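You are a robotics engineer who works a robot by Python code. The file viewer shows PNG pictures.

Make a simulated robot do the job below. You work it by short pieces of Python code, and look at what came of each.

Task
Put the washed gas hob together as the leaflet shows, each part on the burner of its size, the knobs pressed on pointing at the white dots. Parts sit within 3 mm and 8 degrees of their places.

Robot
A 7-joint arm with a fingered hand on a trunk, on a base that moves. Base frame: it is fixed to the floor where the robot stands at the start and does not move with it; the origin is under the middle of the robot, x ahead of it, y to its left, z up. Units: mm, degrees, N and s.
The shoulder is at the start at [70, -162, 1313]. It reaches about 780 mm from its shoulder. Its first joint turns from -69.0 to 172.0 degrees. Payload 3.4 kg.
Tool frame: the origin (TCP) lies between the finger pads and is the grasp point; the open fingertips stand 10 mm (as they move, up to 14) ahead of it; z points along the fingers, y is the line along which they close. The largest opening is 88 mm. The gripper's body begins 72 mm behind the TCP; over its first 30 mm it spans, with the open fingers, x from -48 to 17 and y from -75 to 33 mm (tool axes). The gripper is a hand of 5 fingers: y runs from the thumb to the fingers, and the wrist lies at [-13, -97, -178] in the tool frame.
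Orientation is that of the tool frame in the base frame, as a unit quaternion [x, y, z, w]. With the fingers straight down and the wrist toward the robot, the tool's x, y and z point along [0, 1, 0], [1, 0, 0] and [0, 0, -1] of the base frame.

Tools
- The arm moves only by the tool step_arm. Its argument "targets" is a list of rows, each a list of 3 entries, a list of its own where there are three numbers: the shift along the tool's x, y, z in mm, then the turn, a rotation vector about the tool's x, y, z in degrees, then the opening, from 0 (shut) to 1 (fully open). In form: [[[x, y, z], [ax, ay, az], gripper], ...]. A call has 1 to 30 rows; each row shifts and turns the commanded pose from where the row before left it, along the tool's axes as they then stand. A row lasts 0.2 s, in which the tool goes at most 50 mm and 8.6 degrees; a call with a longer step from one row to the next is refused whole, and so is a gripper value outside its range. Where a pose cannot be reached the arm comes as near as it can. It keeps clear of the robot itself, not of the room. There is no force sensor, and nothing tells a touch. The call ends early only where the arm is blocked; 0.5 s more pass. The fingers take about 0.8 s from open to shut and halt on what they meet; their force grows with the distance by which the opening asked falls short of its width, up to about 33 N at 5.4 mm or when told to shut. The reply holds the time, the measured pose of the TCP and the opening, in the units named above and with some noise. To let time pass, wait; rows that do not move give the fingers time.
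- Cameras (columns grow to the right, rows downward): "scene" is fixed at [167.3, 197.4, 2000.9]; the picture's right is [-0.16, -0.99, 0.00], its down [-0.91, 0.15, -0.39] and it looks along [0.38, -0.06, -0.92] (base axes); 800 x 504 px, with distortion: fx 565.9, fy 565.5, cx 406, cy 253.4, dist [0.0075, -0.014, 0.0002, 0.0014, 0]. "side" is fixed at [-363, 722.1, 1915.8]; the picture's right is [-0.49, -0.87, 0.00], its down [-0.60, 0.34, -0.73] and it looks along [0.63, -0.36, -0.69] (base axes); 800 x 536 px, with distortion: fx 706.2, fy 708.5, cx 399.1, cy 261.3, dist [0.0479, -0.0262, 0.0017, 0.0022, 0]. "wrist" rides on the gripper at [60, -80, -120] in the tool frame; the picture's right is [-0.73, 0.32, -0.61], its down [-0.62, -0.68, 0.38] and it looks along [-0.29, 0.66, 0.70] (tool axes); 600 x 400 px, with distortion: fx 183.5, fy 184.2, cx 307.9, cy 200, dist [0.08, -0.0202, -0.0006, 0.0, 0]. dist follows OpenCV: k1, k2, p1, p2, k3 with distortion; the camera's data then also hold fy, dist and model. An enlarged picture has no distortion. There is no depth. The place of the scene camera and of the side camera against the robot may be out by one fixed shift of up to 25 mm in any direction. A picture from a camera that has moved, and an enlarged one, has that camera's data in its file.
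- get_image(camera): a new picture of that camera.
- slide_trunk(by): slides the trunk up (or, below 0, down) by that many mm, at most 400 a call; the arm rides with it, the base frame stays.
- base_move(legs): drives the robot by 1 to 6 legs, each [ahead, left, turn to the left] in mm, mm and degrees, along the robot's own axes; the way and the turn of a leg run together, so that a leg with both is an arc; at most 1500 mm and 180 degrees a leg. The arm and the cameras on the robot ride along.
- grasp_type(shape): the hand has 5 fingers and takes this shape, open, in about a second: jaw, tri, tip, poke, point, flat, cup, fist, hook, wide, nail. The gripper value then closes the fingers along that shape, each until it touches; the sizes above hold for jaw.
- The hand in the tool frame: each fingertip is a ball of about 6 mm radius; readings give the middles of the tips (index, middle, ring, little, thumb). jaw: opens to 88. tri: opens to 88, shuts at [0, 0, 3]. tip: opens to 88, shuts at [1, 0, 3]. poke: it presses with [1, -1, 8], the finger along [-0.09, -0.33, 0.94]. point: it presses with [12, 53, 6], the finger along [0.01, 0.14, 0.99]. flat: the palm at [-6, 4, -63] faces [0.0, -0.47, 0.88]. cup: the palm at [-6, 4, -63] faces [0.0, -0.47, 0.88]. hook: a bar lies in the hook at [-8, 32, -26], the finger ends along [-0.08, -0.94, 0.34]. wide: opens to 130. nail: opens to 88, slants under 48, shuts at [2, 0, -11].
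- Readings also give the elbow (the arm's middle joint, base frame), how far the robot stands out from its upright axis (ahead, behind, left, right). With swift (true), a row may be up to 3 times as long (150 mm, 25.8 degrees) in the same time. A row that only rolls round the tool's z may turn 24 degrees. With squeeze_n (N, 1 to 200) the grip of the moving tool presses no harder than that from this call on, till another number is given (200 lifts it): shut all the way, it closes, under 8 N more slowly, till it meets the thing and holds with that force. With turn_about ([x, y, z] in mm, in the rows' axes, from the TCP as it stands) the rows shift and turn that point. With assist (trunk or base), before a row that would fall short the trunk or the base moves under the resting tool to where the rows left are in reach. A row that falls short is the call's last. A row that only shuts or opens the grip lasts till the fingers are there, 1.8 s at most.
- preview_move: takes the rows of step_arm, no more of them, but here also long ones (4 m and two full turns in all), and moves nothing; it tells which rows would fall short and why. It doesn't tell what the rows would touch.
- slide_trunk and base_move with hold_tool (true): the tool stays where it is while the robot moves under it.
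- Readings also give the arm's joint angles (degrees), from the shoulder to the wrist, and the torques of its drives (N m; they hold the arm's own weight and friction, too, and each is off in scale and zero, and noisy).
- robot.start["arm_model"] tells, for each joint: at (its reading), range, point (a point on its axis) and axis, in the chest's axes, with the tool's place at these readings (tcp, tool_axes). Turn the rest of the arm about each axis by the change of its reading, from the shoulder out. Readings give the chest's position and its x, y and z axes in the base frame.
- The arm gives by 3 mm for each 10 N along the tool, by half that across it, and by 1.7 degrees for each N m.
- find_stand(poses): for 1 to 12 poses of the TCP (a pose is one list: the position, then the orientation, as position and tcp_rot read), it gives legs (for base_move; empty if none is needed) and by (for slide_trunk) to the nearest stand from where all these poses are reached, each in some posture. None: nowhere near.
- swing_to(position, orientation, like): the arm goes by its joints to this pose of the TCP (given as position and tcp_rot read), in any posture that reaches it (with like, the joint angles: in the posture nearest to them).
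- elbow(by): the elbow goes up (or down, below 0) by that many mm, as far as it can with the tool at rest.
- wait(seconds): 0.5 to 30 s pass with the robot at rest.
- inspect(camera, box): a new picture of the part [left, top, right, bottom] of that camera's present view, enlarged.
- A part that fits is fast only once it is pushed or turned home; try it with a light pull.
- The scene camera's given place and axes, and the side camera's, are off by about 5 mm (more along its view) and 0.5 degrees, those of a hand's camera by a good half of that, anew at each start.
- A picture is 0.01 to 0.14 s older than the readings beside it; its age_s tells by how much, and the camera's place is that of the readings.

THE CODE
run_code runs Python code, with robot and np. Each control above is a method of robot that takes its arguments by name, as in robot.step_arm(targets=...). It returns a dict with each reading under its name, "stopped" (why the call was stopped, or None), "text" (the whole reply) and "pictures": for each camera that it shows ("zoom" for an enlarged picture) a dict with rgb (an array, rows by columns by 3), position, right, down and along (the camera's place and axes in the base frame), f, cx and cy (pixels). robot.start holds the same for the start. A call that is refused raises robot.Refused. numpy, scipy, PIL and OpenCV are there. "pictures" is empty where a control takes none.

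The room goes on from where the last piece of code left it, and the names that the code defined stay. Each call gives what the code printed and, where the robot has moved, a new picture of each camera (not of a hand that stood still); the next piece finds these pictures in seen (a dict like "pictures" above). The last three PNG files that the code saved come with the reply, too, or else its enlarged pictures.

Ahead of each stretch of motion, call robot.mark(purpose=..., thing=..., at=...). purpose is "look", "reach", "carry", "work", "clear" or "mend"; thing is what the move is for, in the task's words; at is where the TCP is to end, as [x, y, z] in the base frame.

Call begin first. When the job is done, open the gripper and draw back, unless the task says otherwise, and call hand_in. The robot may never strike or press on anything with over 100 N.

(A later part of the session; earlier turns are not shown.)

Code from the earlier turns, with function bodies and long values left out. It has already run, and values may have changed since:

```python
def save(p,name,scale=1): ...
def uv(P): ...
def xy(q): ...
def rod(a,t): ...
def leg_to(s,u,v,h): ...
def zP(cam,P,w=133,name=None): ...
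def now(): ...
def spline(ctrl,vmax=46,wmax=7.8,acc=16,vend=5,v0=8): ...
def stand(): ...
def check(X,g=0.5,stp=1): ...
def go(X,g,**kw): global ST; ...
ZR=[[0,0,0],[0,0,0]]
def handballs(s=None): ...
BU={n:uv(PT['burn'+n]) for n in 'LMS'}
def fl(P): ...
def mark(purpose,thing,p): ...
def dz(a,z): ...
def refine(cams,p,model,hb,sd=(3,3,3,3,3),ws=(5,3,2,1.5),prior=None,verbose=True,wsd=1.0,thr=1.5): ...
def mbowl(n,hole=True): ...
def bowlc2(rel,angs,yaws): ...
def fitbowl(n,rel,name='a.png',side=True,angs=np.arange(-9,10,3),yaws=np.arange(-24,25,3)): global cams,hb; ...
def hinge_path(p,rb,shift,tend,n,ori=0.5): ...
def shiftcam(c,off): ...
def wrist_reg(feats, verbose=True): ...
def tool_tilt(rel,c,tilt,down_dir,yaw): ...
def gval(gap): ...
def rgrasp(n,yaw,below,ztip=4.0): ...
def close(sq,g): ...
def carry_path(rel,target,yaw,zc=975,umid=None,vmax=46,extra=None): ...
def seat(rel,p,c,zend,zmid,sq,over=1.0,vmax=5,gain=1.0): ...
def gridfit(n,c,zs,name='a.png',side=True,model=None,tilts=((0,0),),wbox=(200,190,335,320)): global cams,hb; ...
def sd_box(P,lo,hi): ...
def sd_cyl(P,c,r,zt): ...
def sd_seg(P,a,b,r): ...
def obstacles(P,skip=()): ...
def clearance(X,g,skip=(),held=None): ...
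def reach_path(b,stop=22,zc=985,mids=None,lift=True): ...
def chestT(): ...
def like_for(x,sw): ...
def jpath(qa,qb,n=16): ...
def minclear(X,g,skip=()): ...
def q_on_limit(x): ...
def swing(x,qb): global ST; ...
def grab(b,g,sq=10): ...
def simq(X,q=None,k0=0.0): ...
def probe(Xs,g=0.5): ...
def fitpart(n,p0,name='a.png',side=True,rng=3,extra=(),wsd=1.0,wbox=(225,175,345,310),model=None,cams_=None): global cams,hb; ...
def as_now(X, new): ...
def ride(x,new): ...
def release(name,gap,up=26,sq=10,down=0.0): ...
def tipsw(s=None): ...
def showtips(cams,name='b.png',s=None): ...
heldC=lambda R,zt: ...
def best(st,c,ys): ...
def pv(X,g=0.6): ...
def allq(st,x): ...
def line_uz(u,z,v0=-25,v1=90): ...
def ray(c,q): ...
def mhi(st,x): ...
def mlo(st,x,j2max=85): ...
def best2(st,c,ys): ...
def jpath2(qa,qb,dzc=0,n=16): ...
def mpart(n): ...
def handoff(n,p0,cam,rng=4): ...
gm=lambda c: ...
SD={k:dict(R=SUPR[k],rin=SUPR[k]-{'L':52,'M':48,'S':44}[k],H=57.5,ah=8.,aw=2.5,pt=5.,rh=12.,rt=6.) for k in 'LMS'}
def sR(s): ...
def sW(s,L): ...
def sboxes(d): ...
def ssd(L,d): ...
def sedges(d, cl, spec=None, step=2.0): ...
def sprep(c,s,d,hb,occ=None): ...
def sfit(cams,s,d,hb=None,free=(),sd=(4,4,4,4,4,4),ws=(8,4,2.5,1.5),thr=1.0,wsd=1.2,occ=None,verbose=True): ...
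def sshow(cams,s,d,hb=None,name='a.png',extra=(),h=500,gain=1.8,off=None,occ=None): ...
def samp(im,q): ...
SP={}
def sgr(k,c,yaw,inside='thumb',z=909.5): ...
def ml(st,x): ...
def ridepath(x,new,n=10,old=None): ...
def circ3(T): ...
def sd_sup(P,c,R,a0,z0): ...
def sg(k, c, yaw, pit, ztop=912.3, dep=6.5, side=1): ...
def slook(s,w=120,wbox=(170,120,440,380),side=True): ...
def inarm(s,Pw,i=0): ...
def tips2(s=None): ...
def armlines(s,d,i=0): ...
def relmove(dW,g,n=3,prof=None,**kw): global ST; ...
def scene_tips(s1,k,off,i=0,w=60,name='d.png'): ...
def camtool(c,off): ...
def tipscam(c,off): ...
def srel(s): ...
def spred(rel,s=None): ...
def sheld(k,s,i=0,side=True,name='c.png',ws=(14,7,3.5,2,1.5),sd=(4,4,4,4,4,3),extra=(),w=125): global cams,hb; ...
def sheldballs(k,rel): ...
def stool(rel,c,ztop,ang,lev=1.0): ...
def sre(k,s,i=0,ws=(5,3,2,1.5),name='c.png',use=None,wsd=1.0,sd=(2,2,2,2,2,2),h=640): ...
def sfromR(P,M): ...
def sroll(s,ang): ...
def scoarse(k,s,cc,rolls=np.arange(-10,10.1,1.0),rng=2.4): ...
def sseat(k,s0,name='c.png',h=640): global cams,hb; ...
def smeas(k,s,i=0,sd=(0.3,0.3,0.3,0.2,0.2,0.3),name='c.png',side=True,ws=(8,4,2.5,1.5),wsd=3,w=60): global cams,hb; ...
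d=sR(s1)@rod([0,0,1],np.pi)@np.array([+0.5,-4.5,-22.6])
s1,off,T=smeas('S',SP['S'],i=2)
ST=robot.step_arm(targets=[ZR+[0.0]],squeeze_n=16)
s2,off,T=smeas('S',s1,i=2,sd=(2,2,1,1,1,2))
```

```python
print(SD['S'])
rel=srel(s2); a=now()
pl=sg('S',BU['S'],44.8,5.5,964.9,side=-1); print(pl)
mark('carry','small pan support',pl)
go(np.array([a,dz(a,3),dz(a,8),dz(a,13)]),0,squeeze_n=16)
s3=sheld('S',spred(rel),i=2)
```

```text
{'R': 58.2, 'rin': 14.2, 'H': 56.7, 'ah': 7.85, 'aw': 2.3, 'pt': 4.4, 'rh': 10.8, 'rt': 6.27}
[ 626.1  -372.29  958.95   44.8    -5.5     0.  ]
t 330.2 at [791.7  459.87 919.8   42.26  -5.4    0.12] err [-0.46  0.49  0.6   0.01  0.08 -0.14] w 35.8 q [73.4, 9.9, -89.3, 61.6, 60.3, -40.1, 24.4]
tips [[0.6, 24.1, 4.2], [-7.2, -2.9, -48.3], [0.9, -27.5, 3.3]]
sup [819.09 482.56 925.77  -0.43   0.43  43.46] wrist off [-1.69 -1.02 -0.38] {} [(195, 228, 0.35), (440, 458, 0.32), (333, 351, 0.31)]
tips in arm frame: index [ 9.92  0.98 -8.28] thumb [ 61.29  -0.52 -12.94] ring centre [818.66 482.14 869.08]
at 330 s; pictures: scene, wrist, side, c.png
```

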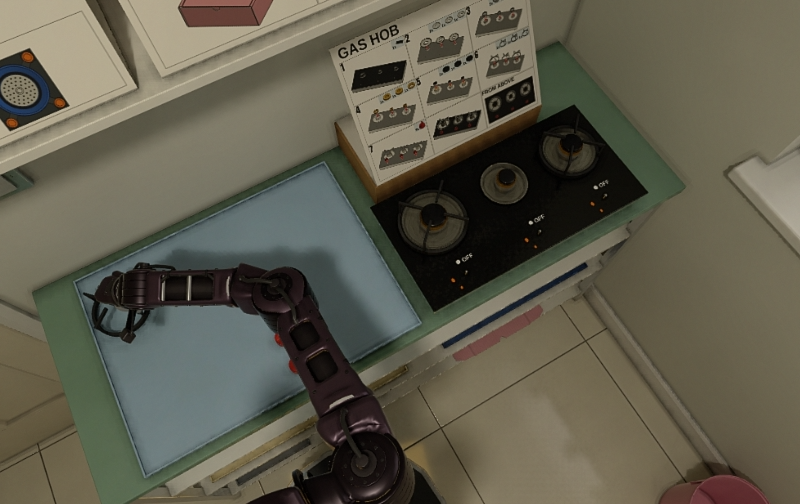

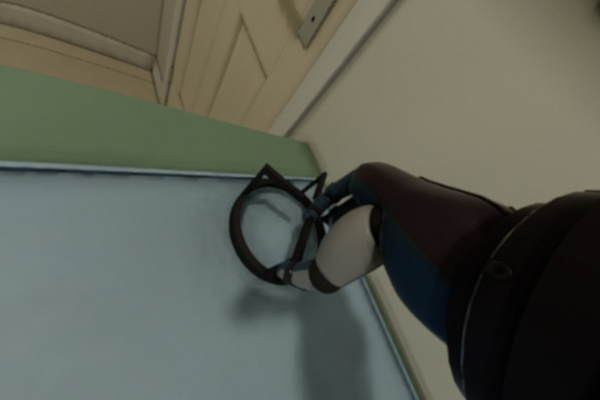

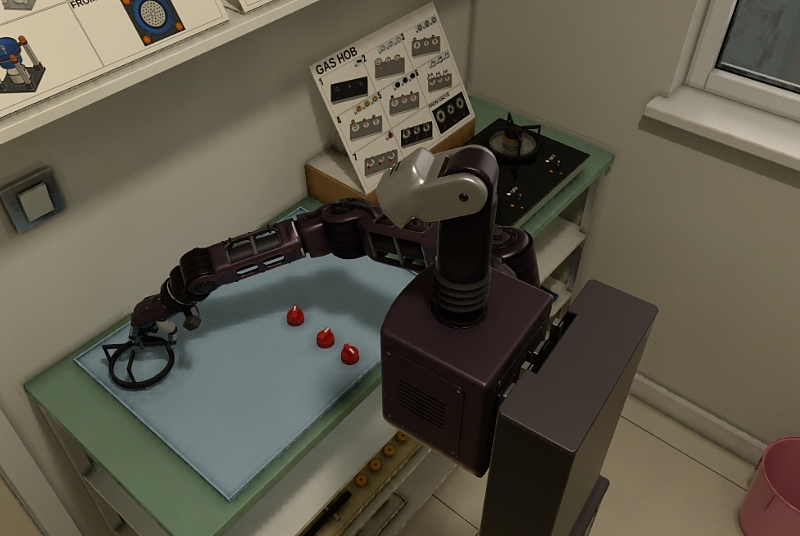

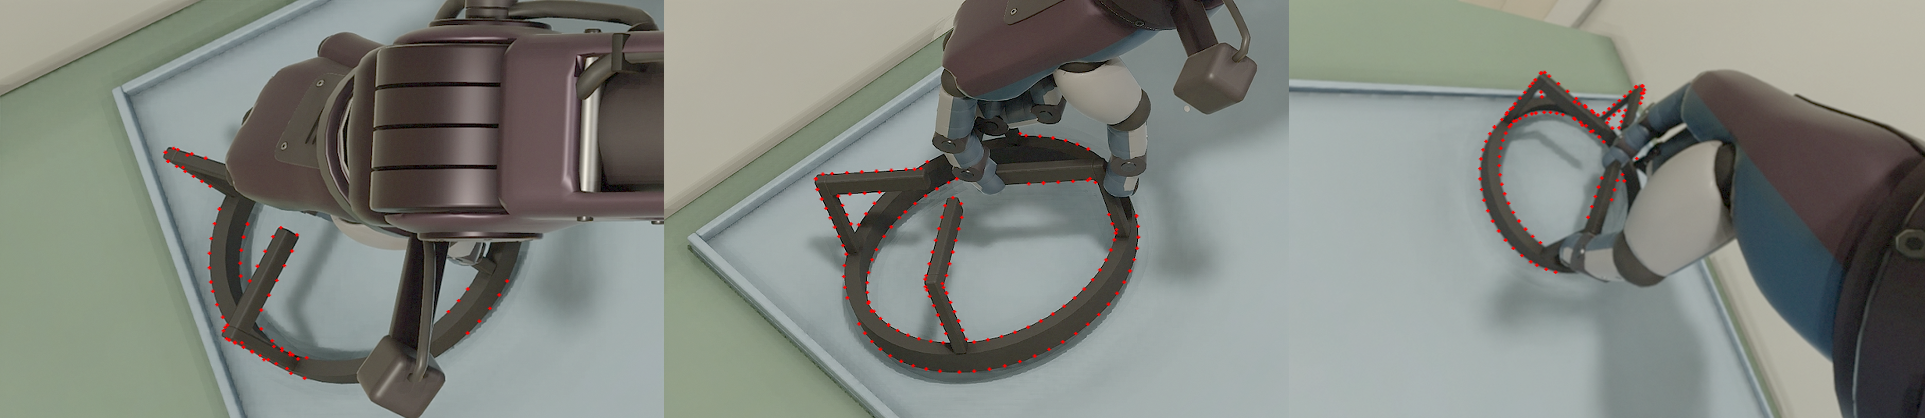

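```python
rel=srel(s3); a=now(); NEW=(135,0,0,stand()[3])
hov=stool(rel,[652.3,-346.2],1040,44.8); print('hov',hov)
pre=ridepath(hov,stand(),old=NEW)[-1]; print('pre',pre)
X=spline([a,dz(a,22),np.r_[a[0]-14,a[1]-60,a[2]+66,a[3:]],np.r_[(a[0]+pre[0])/2-4,(a[1]+pre[1])/2-20,1022,(a[3:]+pre[3:])/2],pre],vmax=36,acc=6,vend=4,v0=4)
print(np.round(X,1)); check(X,0); HB=sheldballs('S',rel); clearance(X,0.4,skip=('supS',),held=HB)
RP=ridepath(pre,NEW); print(np.round(RP,0)); clearance(RP,0.4,skip=('supS',),held=HB)
print([mlo(NEW,stool(rel,[652.3,-346.2],z,44.8)) for z in (1040,1000,965)])
print([mlo(stand(),x) for x in X[::4]])
```

```text
hov [ 625.49 -369.48 1033.65   43.6    -6.      0.15]
pre [ 698.14   -0.31 1033.65   48.82   -6.      0.15]
[[ 791.7  459.9  919.8   42.3   -5.4    0.1]
 [ 791.5  458.9  926.5   42.3   -5.4    0.1]
 [ 790.2  453.2  937.6   42.3   -5.4    0.1]
 [ 787.3  440.3  950.2   42.3   -5.4    0.1]
 [ 783.   420.1  962.7   42.5   -5.4    0.1]
 [ 777.3  393.4  974.7   42.8   -5.4    0.1]
 [ 770.7  361.1  985.8   43.2   -5.5    0.1]
 [ 764.   327.7  995.    43.6   -5.5    0.1]
 [ 757.3  293.8 1002.5   44.2   -5.6    0.1]
 [ 750.5  259.7 1008.7   44.7   -5.6    0.1]
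 [ 743.7  225.5 1013.8   45.2   -5.7    0.1]
 [ 736.8  191.1 1018.1   45.8   -5.7    0.1]
 [ 729.9  156.7 1021.9   46.3   -5.8    0.1]
 [ 723.2  123.4 1025.    46.9   -5.8    0.1]
 [ 717.2   93.9 1027.4   47.3   -5.9    0.1]
 [ 712.1   68.3 1029.3   47.7   -5.9    0.1]
 [ 707.7   46.7 1030.8   48.1   -5.9    0.1]
 [ 704.1   29.  1031.9   48.4   -6.     0.1]
 [ 701.3   15.3 1032.8   48.6   -6.     0.1]
 [ 699.3    5.5 1033.3   48.7   -6.     0.1]
 [ 698.1   -0.3 1033.7   48.8   -6.     0.1]]
rows 20 margins [33, 33, 35, 38, 38, 37, 37, 36, 37, 37, 37, 37, 36, 35, 33, 32, 30, 28, 27, 26, 25]
every row is in reach
clear []
[[ 698.   -0. 1034.   49.   -6.    0.]
 [ 692.  -38. 1034.   48.   -6.    0.]
 [ 686.  -75. 1034.   48.   -6.    0.]
 [ 680. -112. 1034.   47.   -6.    0.]
 [ 673. -149. 1034.   47.   -6.    0.]
 [ 666. -186. 1034.   46.   -6.    0.]
 [ 659. -223. 1034.   46.   -6.    0.]
 [ 651. -259. 1034.   45.   -6.    0.]
 [ 643. -296. 1034.   45.   -6.    0.]
 [ 634. -333. 1034.   44.   -6.    0.]
 [ 625. -369. 1034.   44.   -6.    0.]]
clear [((18, 2.5), 'psupL'), ((27, 3.0), 'leaflet')]
[(30, [107, 78, -116, 85, 128, -49, -53]), (34, [87, 78, -100, 84, 126, -47, -56]), (36, [71, 77, -87, 82, 125, -44, -59])]
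[(33, [74, 10, -90, 62, 61, -40, 25]), (41, [86, 19, -103, 75, 67, -36, 33]), (43, [91, 42, -103, 95, 75, -36, 22]), (40, [89, 64, -96, 99, 96, -40, -10]), (33, [91, 76, -97, 91, 116, -47, -39]), (30, [107, 78, -116, 85, 128, -49, -53])]
at 330 s; pictures: scene, wrist, side
```

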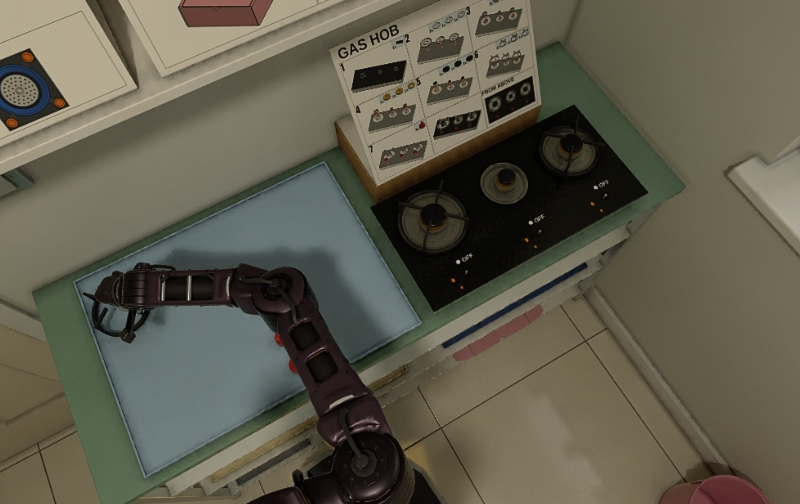

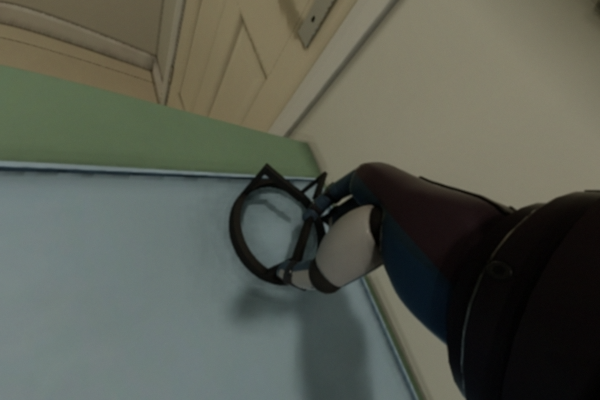

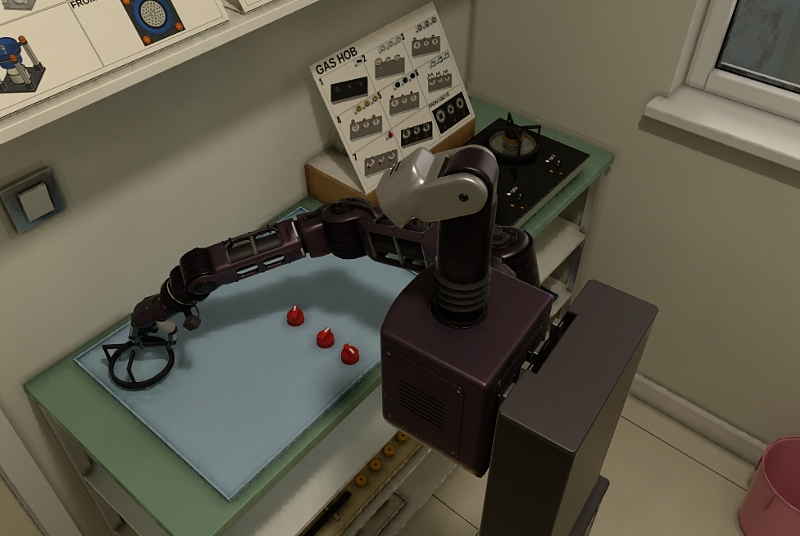

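```python
NEW=(135,-8,0,stand()[3])
hov=stool(rel,[650.3,-346.2],1047,44.8)
pre=ridepath(hov,stand(),old=NEW)[-1]; print('pre',pre)
X=spline([a,dz(a,22),np.r_[a[0]-14,a[1]-60,a[2]+68,a[3:]],np.r_[(a[0]+pre[0])/2-4,(a[1]+pre[1])/2-20,1027,(a[3:]+pre[3:])/2],pre],vmax=34,acc=5,vend=4,v0=4)
check(X,0); clearance(X,0.4,skip=('supS',),held=HB); clearance(ridepath(pre,NEW),0.4,skip=('supS',),held=HB)
go(X,0,squeeze_n=16)
s4=sheld('S',spred(rel),i=2)
```

```text
pre [ 695.42    7.48 1040.65   48.82   -6.      0.15]
rows 21 margins [33, 33, 35, 37, 39, 37, 37, 36, 36, 36, 36, 36, 36, 35, 34, 33, 31, 30, 28, 27, 26, 26]
every row is in reach
clear []
clear [((25, 2.5), 'psupL')]
t 335.0 at [ 694.09    8.07 1040.4    48.69   -6.03    0.17] err [-1.33  0.59 -0.25 -0.13 -0.03  0.02] w 35.4 q [74.2, 79.7, -73.8, 89.1, 114.8, -56.4, -43.0]
tips [[0.6, 24.1, 4.2], [-7.2, -2.9, -48.3], [2.3, -26.5, 3.1]]
sup [ 717.21   32.62 1046.07    0.22    0.16   47.76] wrist off [-0.59 -0.91  0.49] {} [(414, 422, 0.31), (502, 538, 0.48), (336, 352, 0.48)]
tips in arm frame: index [ 9.99  0.7  -7.69] thumb [ 60.44  -0.22 -12.01] ring centre [717.05  32.84 989.37]
at 335 s; pictures: scene, wrist, side, c.png
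```

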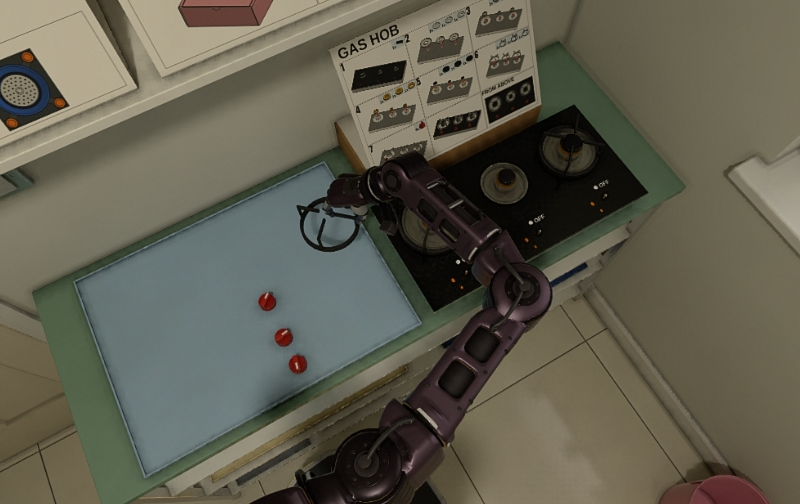

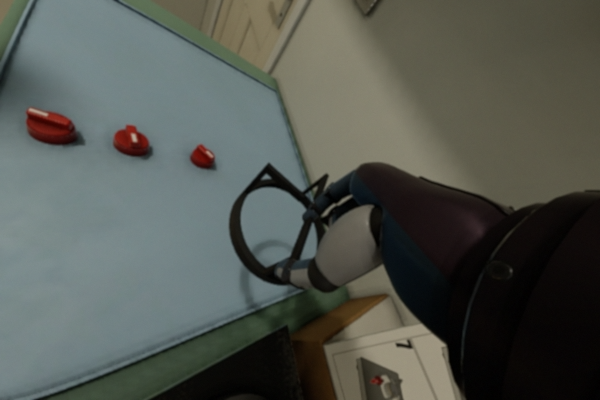

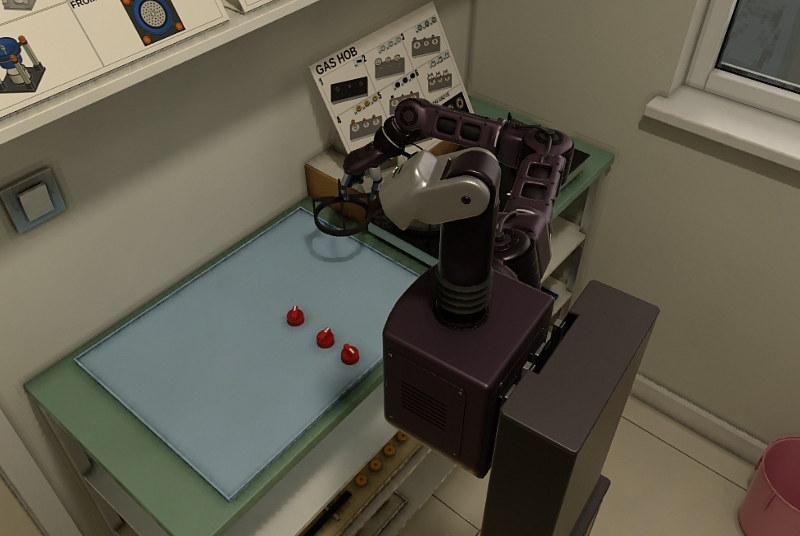

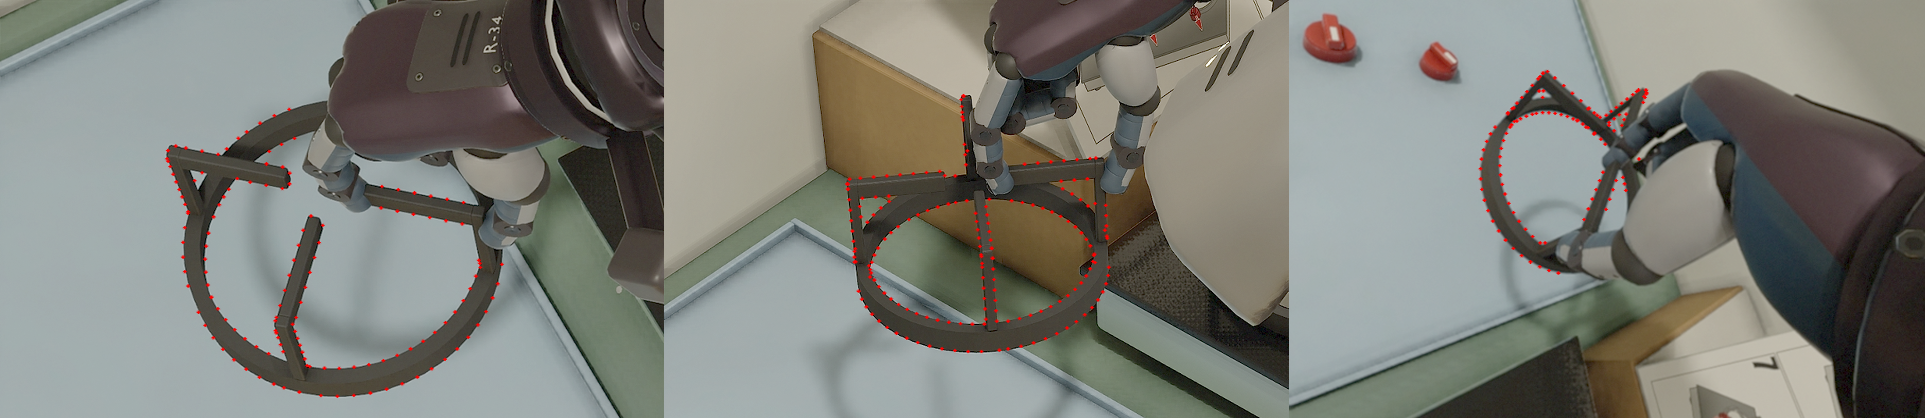

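```python
z1=robot.inspect(camera='scene',box=[465,30,545,85])['pictures']['zoom']
z2=robot.inspect(camera='scene',box=[470,72,550,127])['pictures']['zoom']
z3=zP('side',xy([717,33,1000]),75)
z4=zP('scene',xy([652,-346,920]),75)
z5=zP('scene',xy([651,-516,930]),90)
from PIL import Image
def rs(c,h=520,gain=1.0):
    im=np.clip(c['rgb'].astype(float)*gain,0,255).astype(np.uint8); return np.array(Image.fromarray(im).resize((int(im.shape[1]*h/im.shape[0]),h),Image.LANCZOS))
save(np.hstack([rs(z1,600,1.4),rs(z2,600,1.4)]),'a.png'); save(np.hstack([rs(z3,430,2.2),rs(z4,430,2.5),rs(z5,430,2.5)])[:,:1990],'b.png')
```

```text
at 335 s; pictures: a.png, b.png
```

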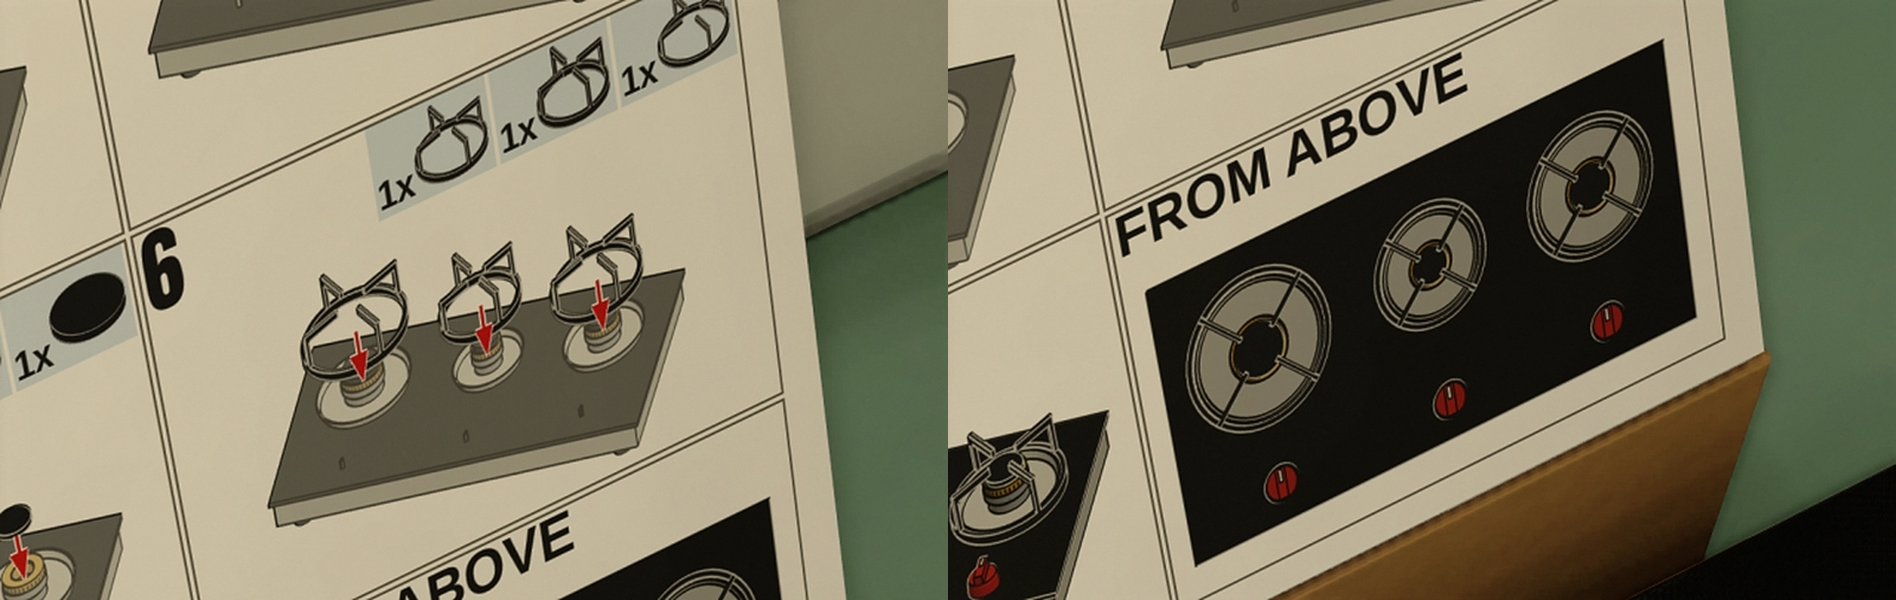

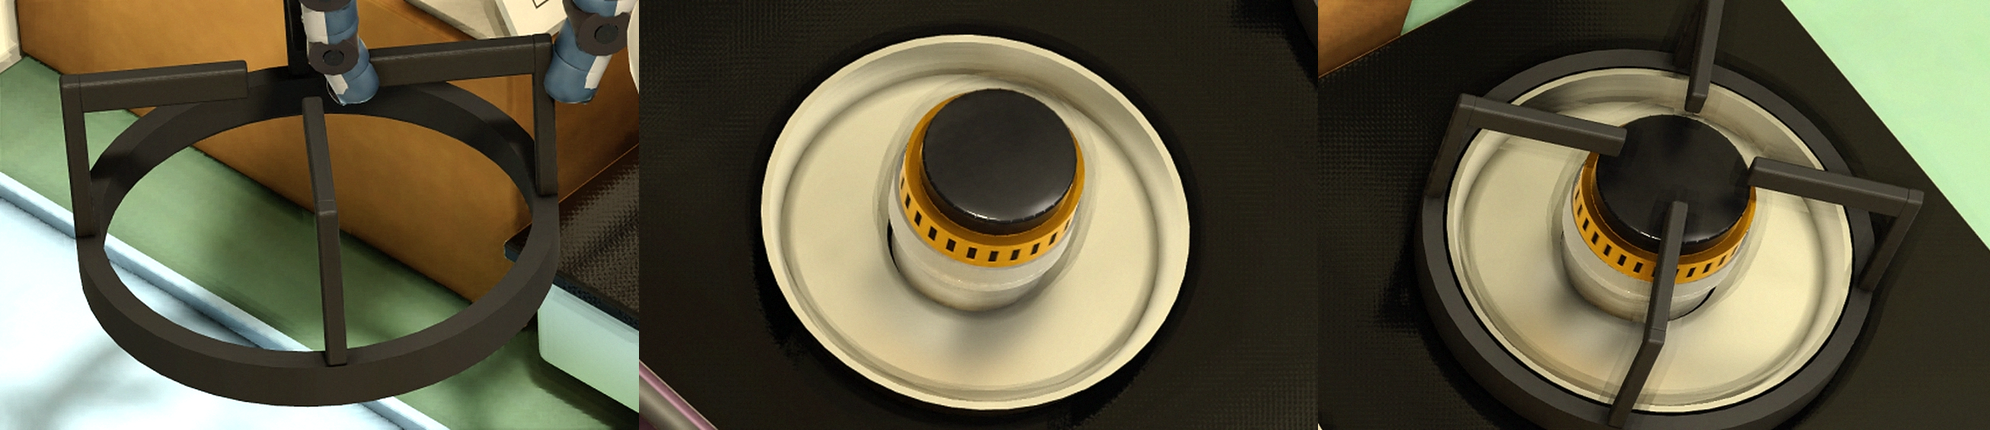

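```python
rel=srel(s4); print(ST['gripper_width'], ridepath(now(),NEW)[-1])
ST=robot.base_move(legs=[leg_to(ST,*NEW[:3])]); print(ST['stopped'],ST['gripper_width'],stand(),now())
pp=spred(rel); cams=slook(pp,w=115); hb=handballs()
sc_=scoarse('S',pp,cams[:2]); s5=sre('S',sc_,i=2)
```

```text
35.4 [ 622.78 -366.48 1040.4    43.47   -6.03    0.17]
None 35.3 (np.float64(132.90217522368374), np.float64(-6.885624213770778), np.float64(0.043782416106374455), np.float64(1221.7)) [ 620.92 -364.66 1042.1    43.68   -5.87    0.04]
[(-10.0, 3.33), (-9.0, 3.32), (-8.0, 3.31), (-7.0, 3.34), (-6.0, 3.38), (-5.0, 3.5), (-4.0, 3.53), (-3.0, 3.76), (-2.0, 3.96), (-1.0, 4.29), (0.0, 4.54), (1.0, 4.53), (2.0, 4.27), (3.0, 4.16), (4.0, 4.05), (5.0, 3.94), (6.0, 3.85), (7.0, 3.79), (8.0, 3.68), (9.0, 3.62), (10.0, 3.49)]
sup [ 645.22 -341.57 1046.52    0.19    0.58   43.69] wrist off [ 1.59 -0.51  1.2 ] {} [(425, 521, 0.51), (395, 571, 0.49), (319, 355, 0.38)]
tips: index [10.34  0.61 -7.32] thumb [ 61.12   0.41 -11.25] ring centre [ 644.65 -341.38  989.82]
at 338 s; pictures: scene, wrist, side, c.png
```

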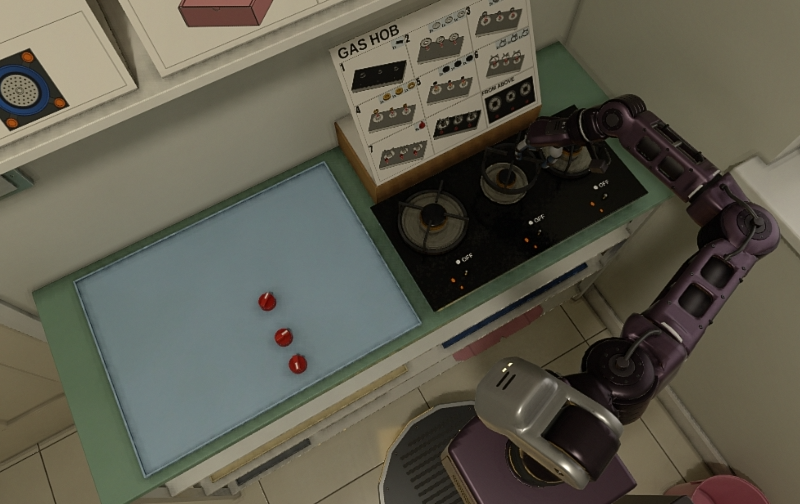

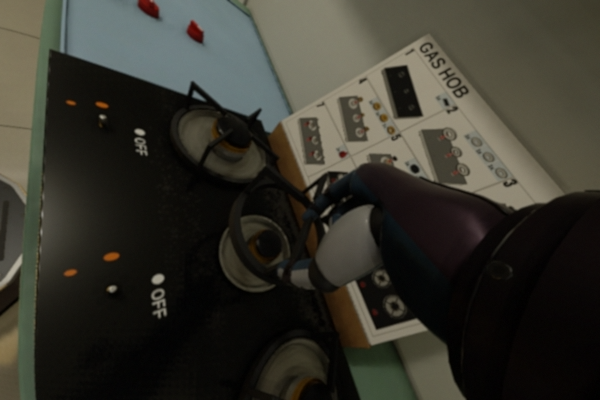

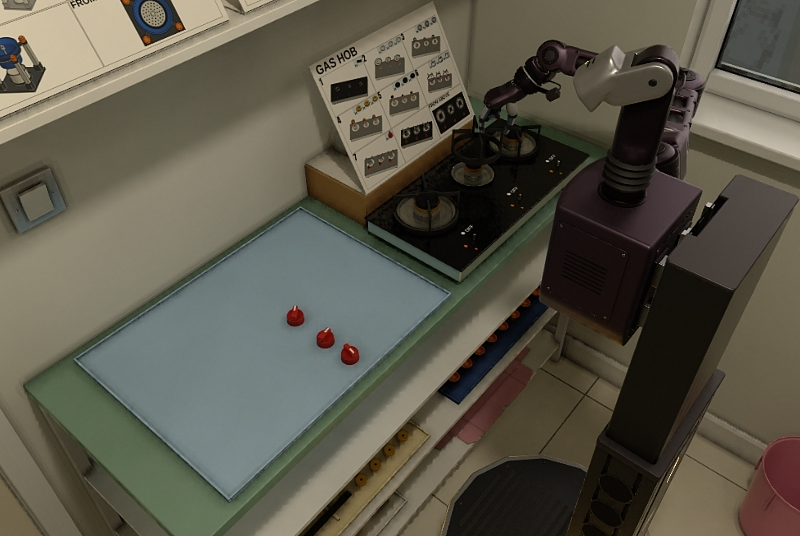

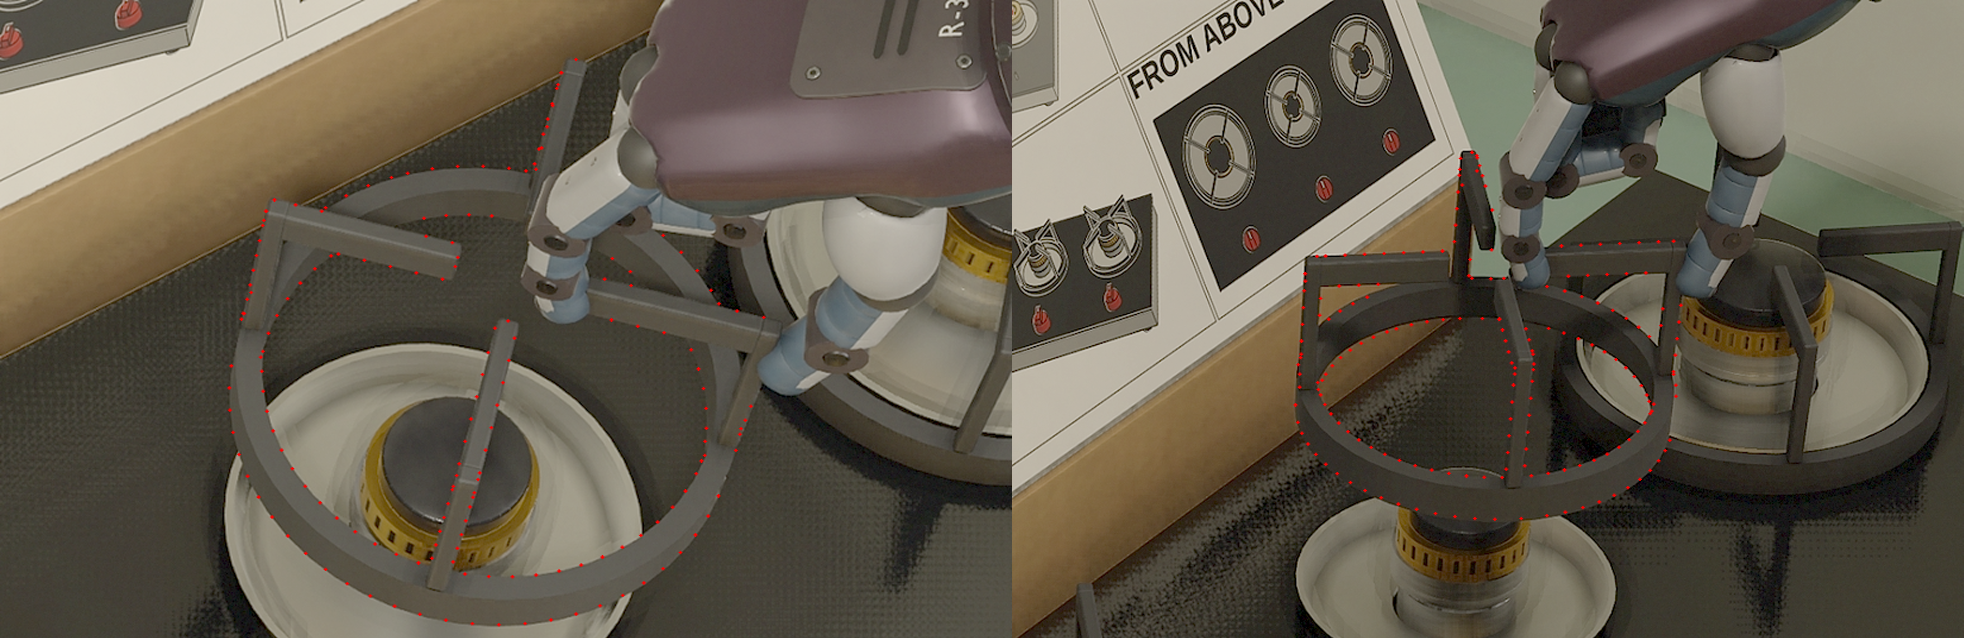

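```python
rel=srel(s5); a=now(); print('elbow',uv(np.array(ST['elbow'])),ST['joint angles'])
# wall / sill from the two fixed cameras
h=stool(rel,[652.4,-346.2],983,44.8); print(h)
X=spline([a,np.r_[(a[:2]+3*h[:2])/4,a[2]-22,(a[3:]+3*h[3:])/4],dz(h,14),h],vmax=14,acc=4,vend=2.5,v0=3)
check(X,0); HB=sheldballs('S',rel); clearance(X,0.4,skip=('supS',),held=HB); print(len(X))
```

```text
elbow [ 281.96 -463.96 1208.3 ] [74.2, 79.7, -73.8, 89.2, 114.7, -56.3, -42.8]
[ 628.59 -369.76  978.42   44.84   -6.15   -0.5 ]
rows 8 margins [25, 26, 26, 26, 27, 28, 28, 29, 29]
every row is in reach
clear [((7, 8.0), 'stackS'), ((18, 8.0), 'hob')]
9
at 338 s; pictures: scene, wrist, side
```

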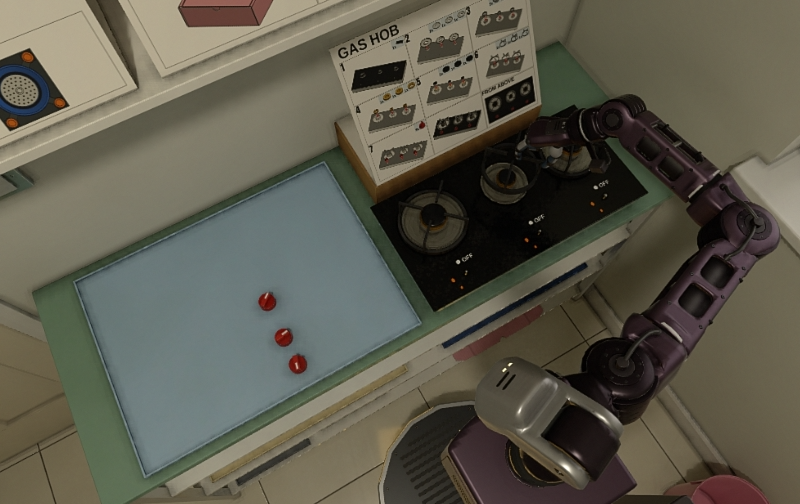

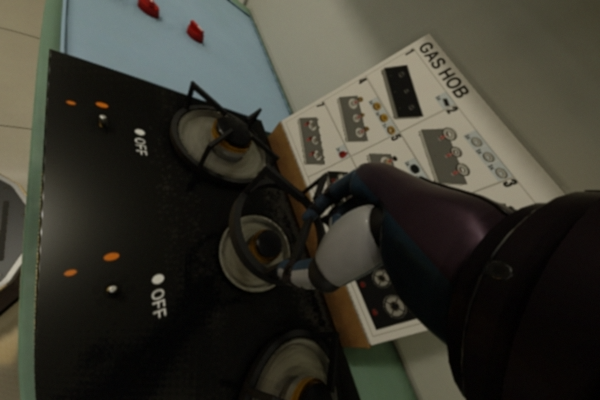

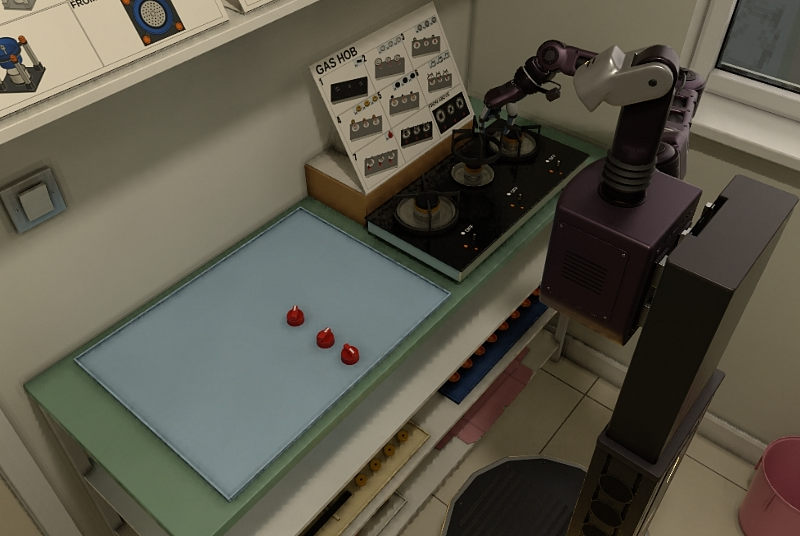

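```python
go(X,0,squeeze_n=16)
pp=spred(rel); cams=slook(pp,w=115); hb=handballs()
sc_=scoarse('S',pp,cams[:2],rolls=np.arange(-4,4.1,1)); s6=sre('S',sc_,i=2)
```

```text
t 339.6 at [ 630.23 -370.3   976.5    44.89   -6.01   -0.69] err [ 1.63 -0.54 -1.92  0.04  0.13 -0.19] w 35.3 q [65.8, 76.6, -75.2, 84.0, 118.2, -48.9, -52.7]
tips [[0.6, 24.1, 4.2], [-7.2, -2.9, -48.3], [0.7, -26.8, 2.4]]
[(-4.0, 4.14), (-3.0, 4.24), (-2.0, 4.44), (-1.0, 4.63), (0.0, 4.83), (1.0, 4.71), (2.0, 4.41), (3.0, 4.26), (4.0, 4.23)]
sup [ 652.91 -346.51  981.7     0.12    0.19   44.69] wrist off [-0.25 -1.12  0.52] {} [(472, 531, 0.5), (453, 562, 0.48), (325, 369, 0.48)]
tips: index [ 9.95  0.74 -7.44] thumb [ 60.75   0.65 -11.15] ring centre [ 652.72 -346.39  925.  ]
at 340 s; pictures: scene, wrist, side, c.png
```

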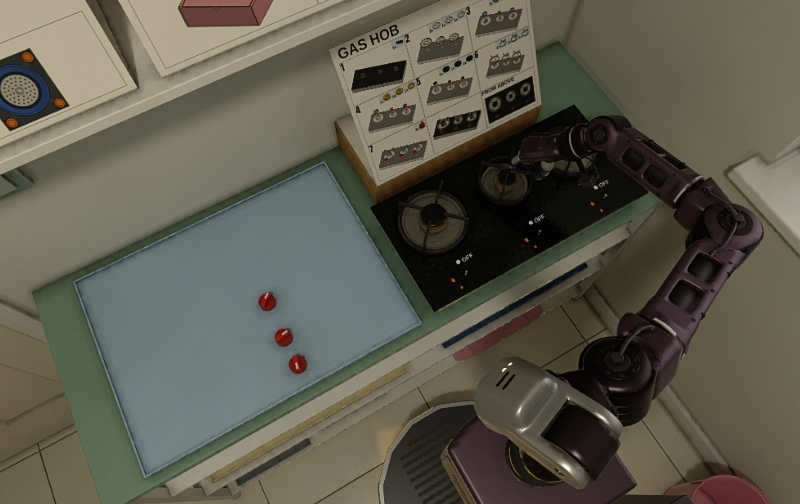

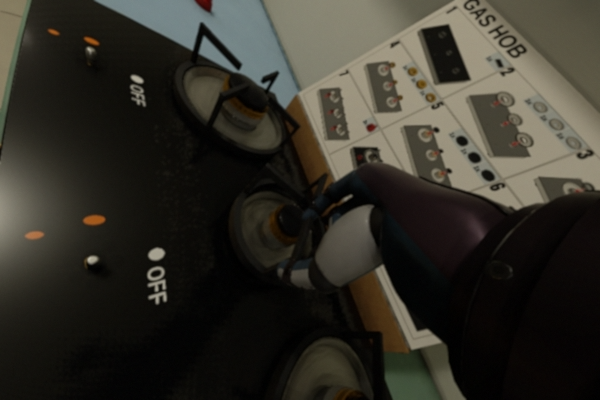

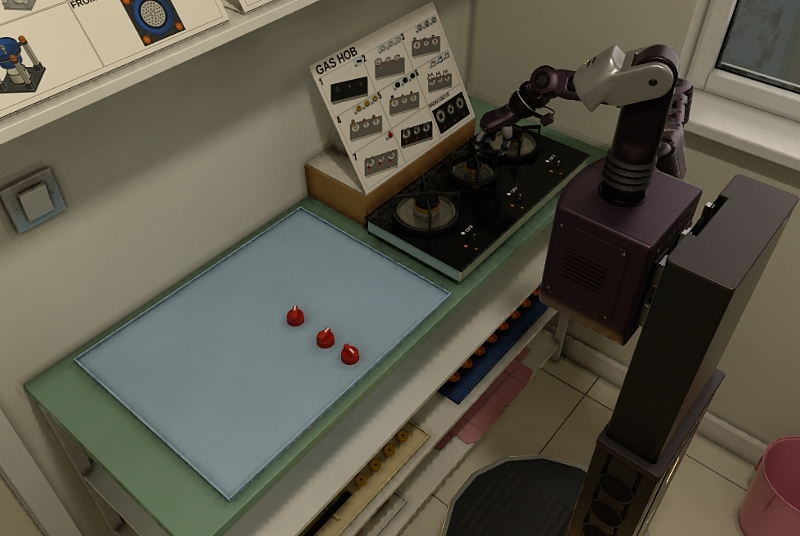

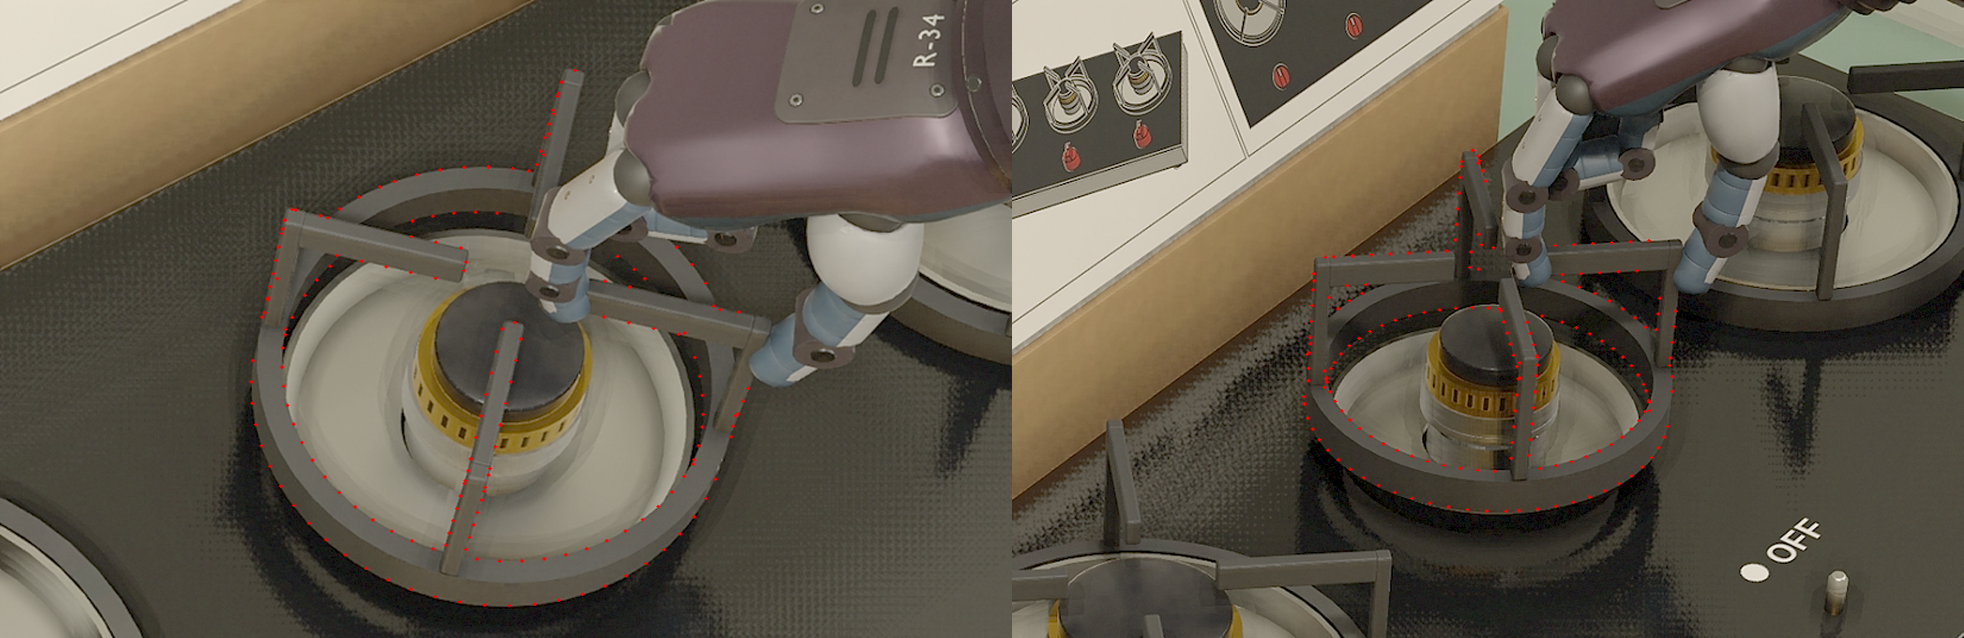

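```python
rel=srel(s6)
d=xy([652.3,-346.2,0])-xy([652.72,-346.39,0]); d[2]=-11.0
relmove(d,0,prof=[(0.8,0.33),(1,0.68),(1,1)],squeeze_n=16); print(ST['joint torques'])
pp=spred(rel); cams=slook(pp,w=115); hb=handballs(); s7=sre('S',pp,i=2)
```

```text
t 341.3 [ 629.17 -371.4   967.1    44.78   -5.93   -0.82] w 35.2 None [[0.6, 24.1, 4.2], [2.3, -27.0, 3.0]]
[9.05, 4.69, 5.96, 0.2, 0.46, 0.44, 0.1]
sup [ 652.65 -346.97  971.48   -0.06   -0.01   44.57] wrist off [ 1.09 -0.98  0.82] {} [(419, 543, 0.41), (440, 575, 0.35), (299, 361, 0.36)]
tips: index [ 9.96  1.04 -7.7 ] thumb [ 60.88  -0.71 -12.14] ring centre [ 652.66 -347.04  914.78]
at 341 s; pictures: scene, wrist, side, c.png
```

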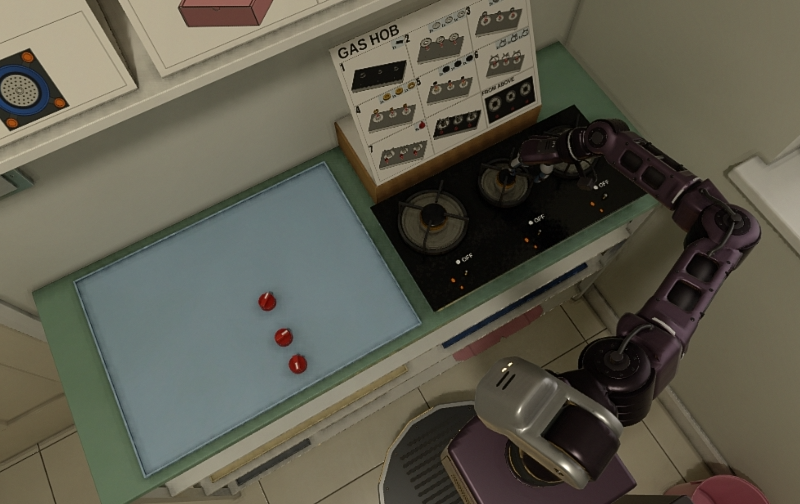

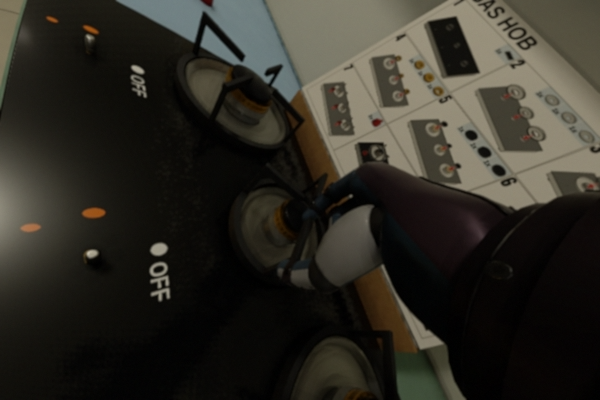

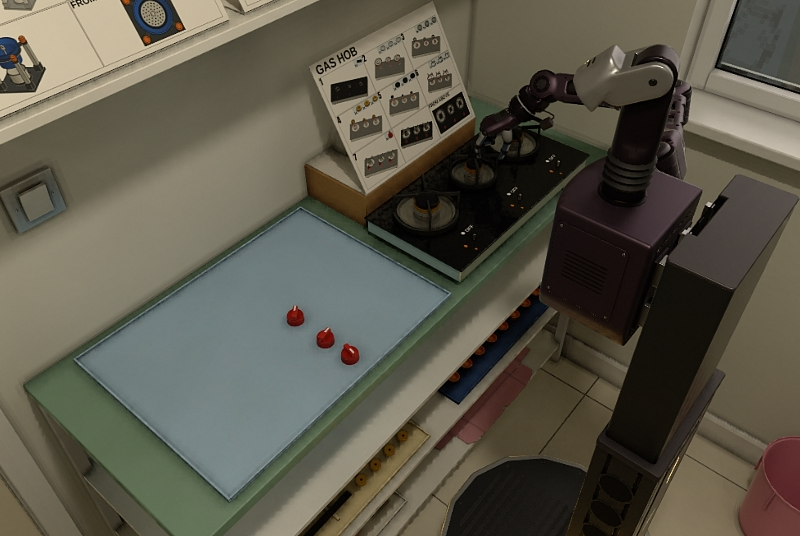

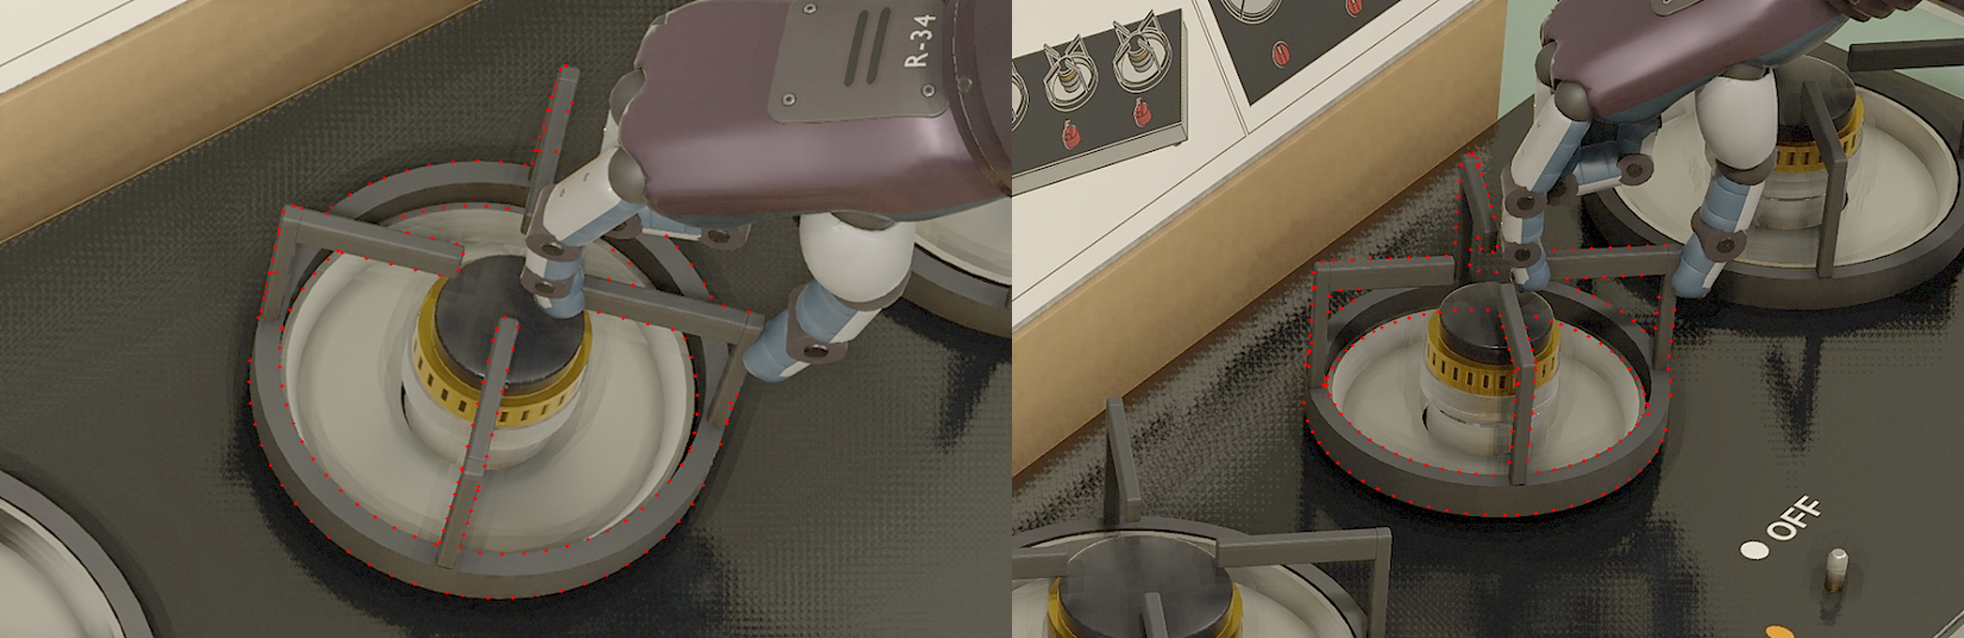

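```python
rel=srel(s7)
d=xy([652.1,-346.4,0])-xy([652.66,-347.04,0]); d[2]=-6.2
relmove(d,0,prof=[(0.7,0.55),(1,1)],squeeze_n=16); print(ST['joint torques'])
pp=spred(rel); cams=slook(pp,w=115); hb=handballs(); s8=sre('S',pp,i=2)
```

```text
t 342.3 [ 629.5  -371.09  959.8    44.63   -6.44   -0.47] w 35.2 None [[0.6, 24.1, 4.2], [3.3, -26.2, 2.9]]
[8.13, 4.9, 5.55, 0.32, 0.35, 0.34, 0.1]
sup [ 652.12 -346.96  965.76    0.1    -0.11   42.92] wrist off [ 0.67 -0.54  1.57] {} [(441, 528, 0.35), (419, 557, 0.35), (266, 362, 0.44)]
tips: index [10.27  0.49 -7.21] thumb [ 60.45  -0.75 -11.6 ] ring centre [ 652.22 -346.86  909.06]
at 342 s; pictures: scene, wrist, side, c.png
```

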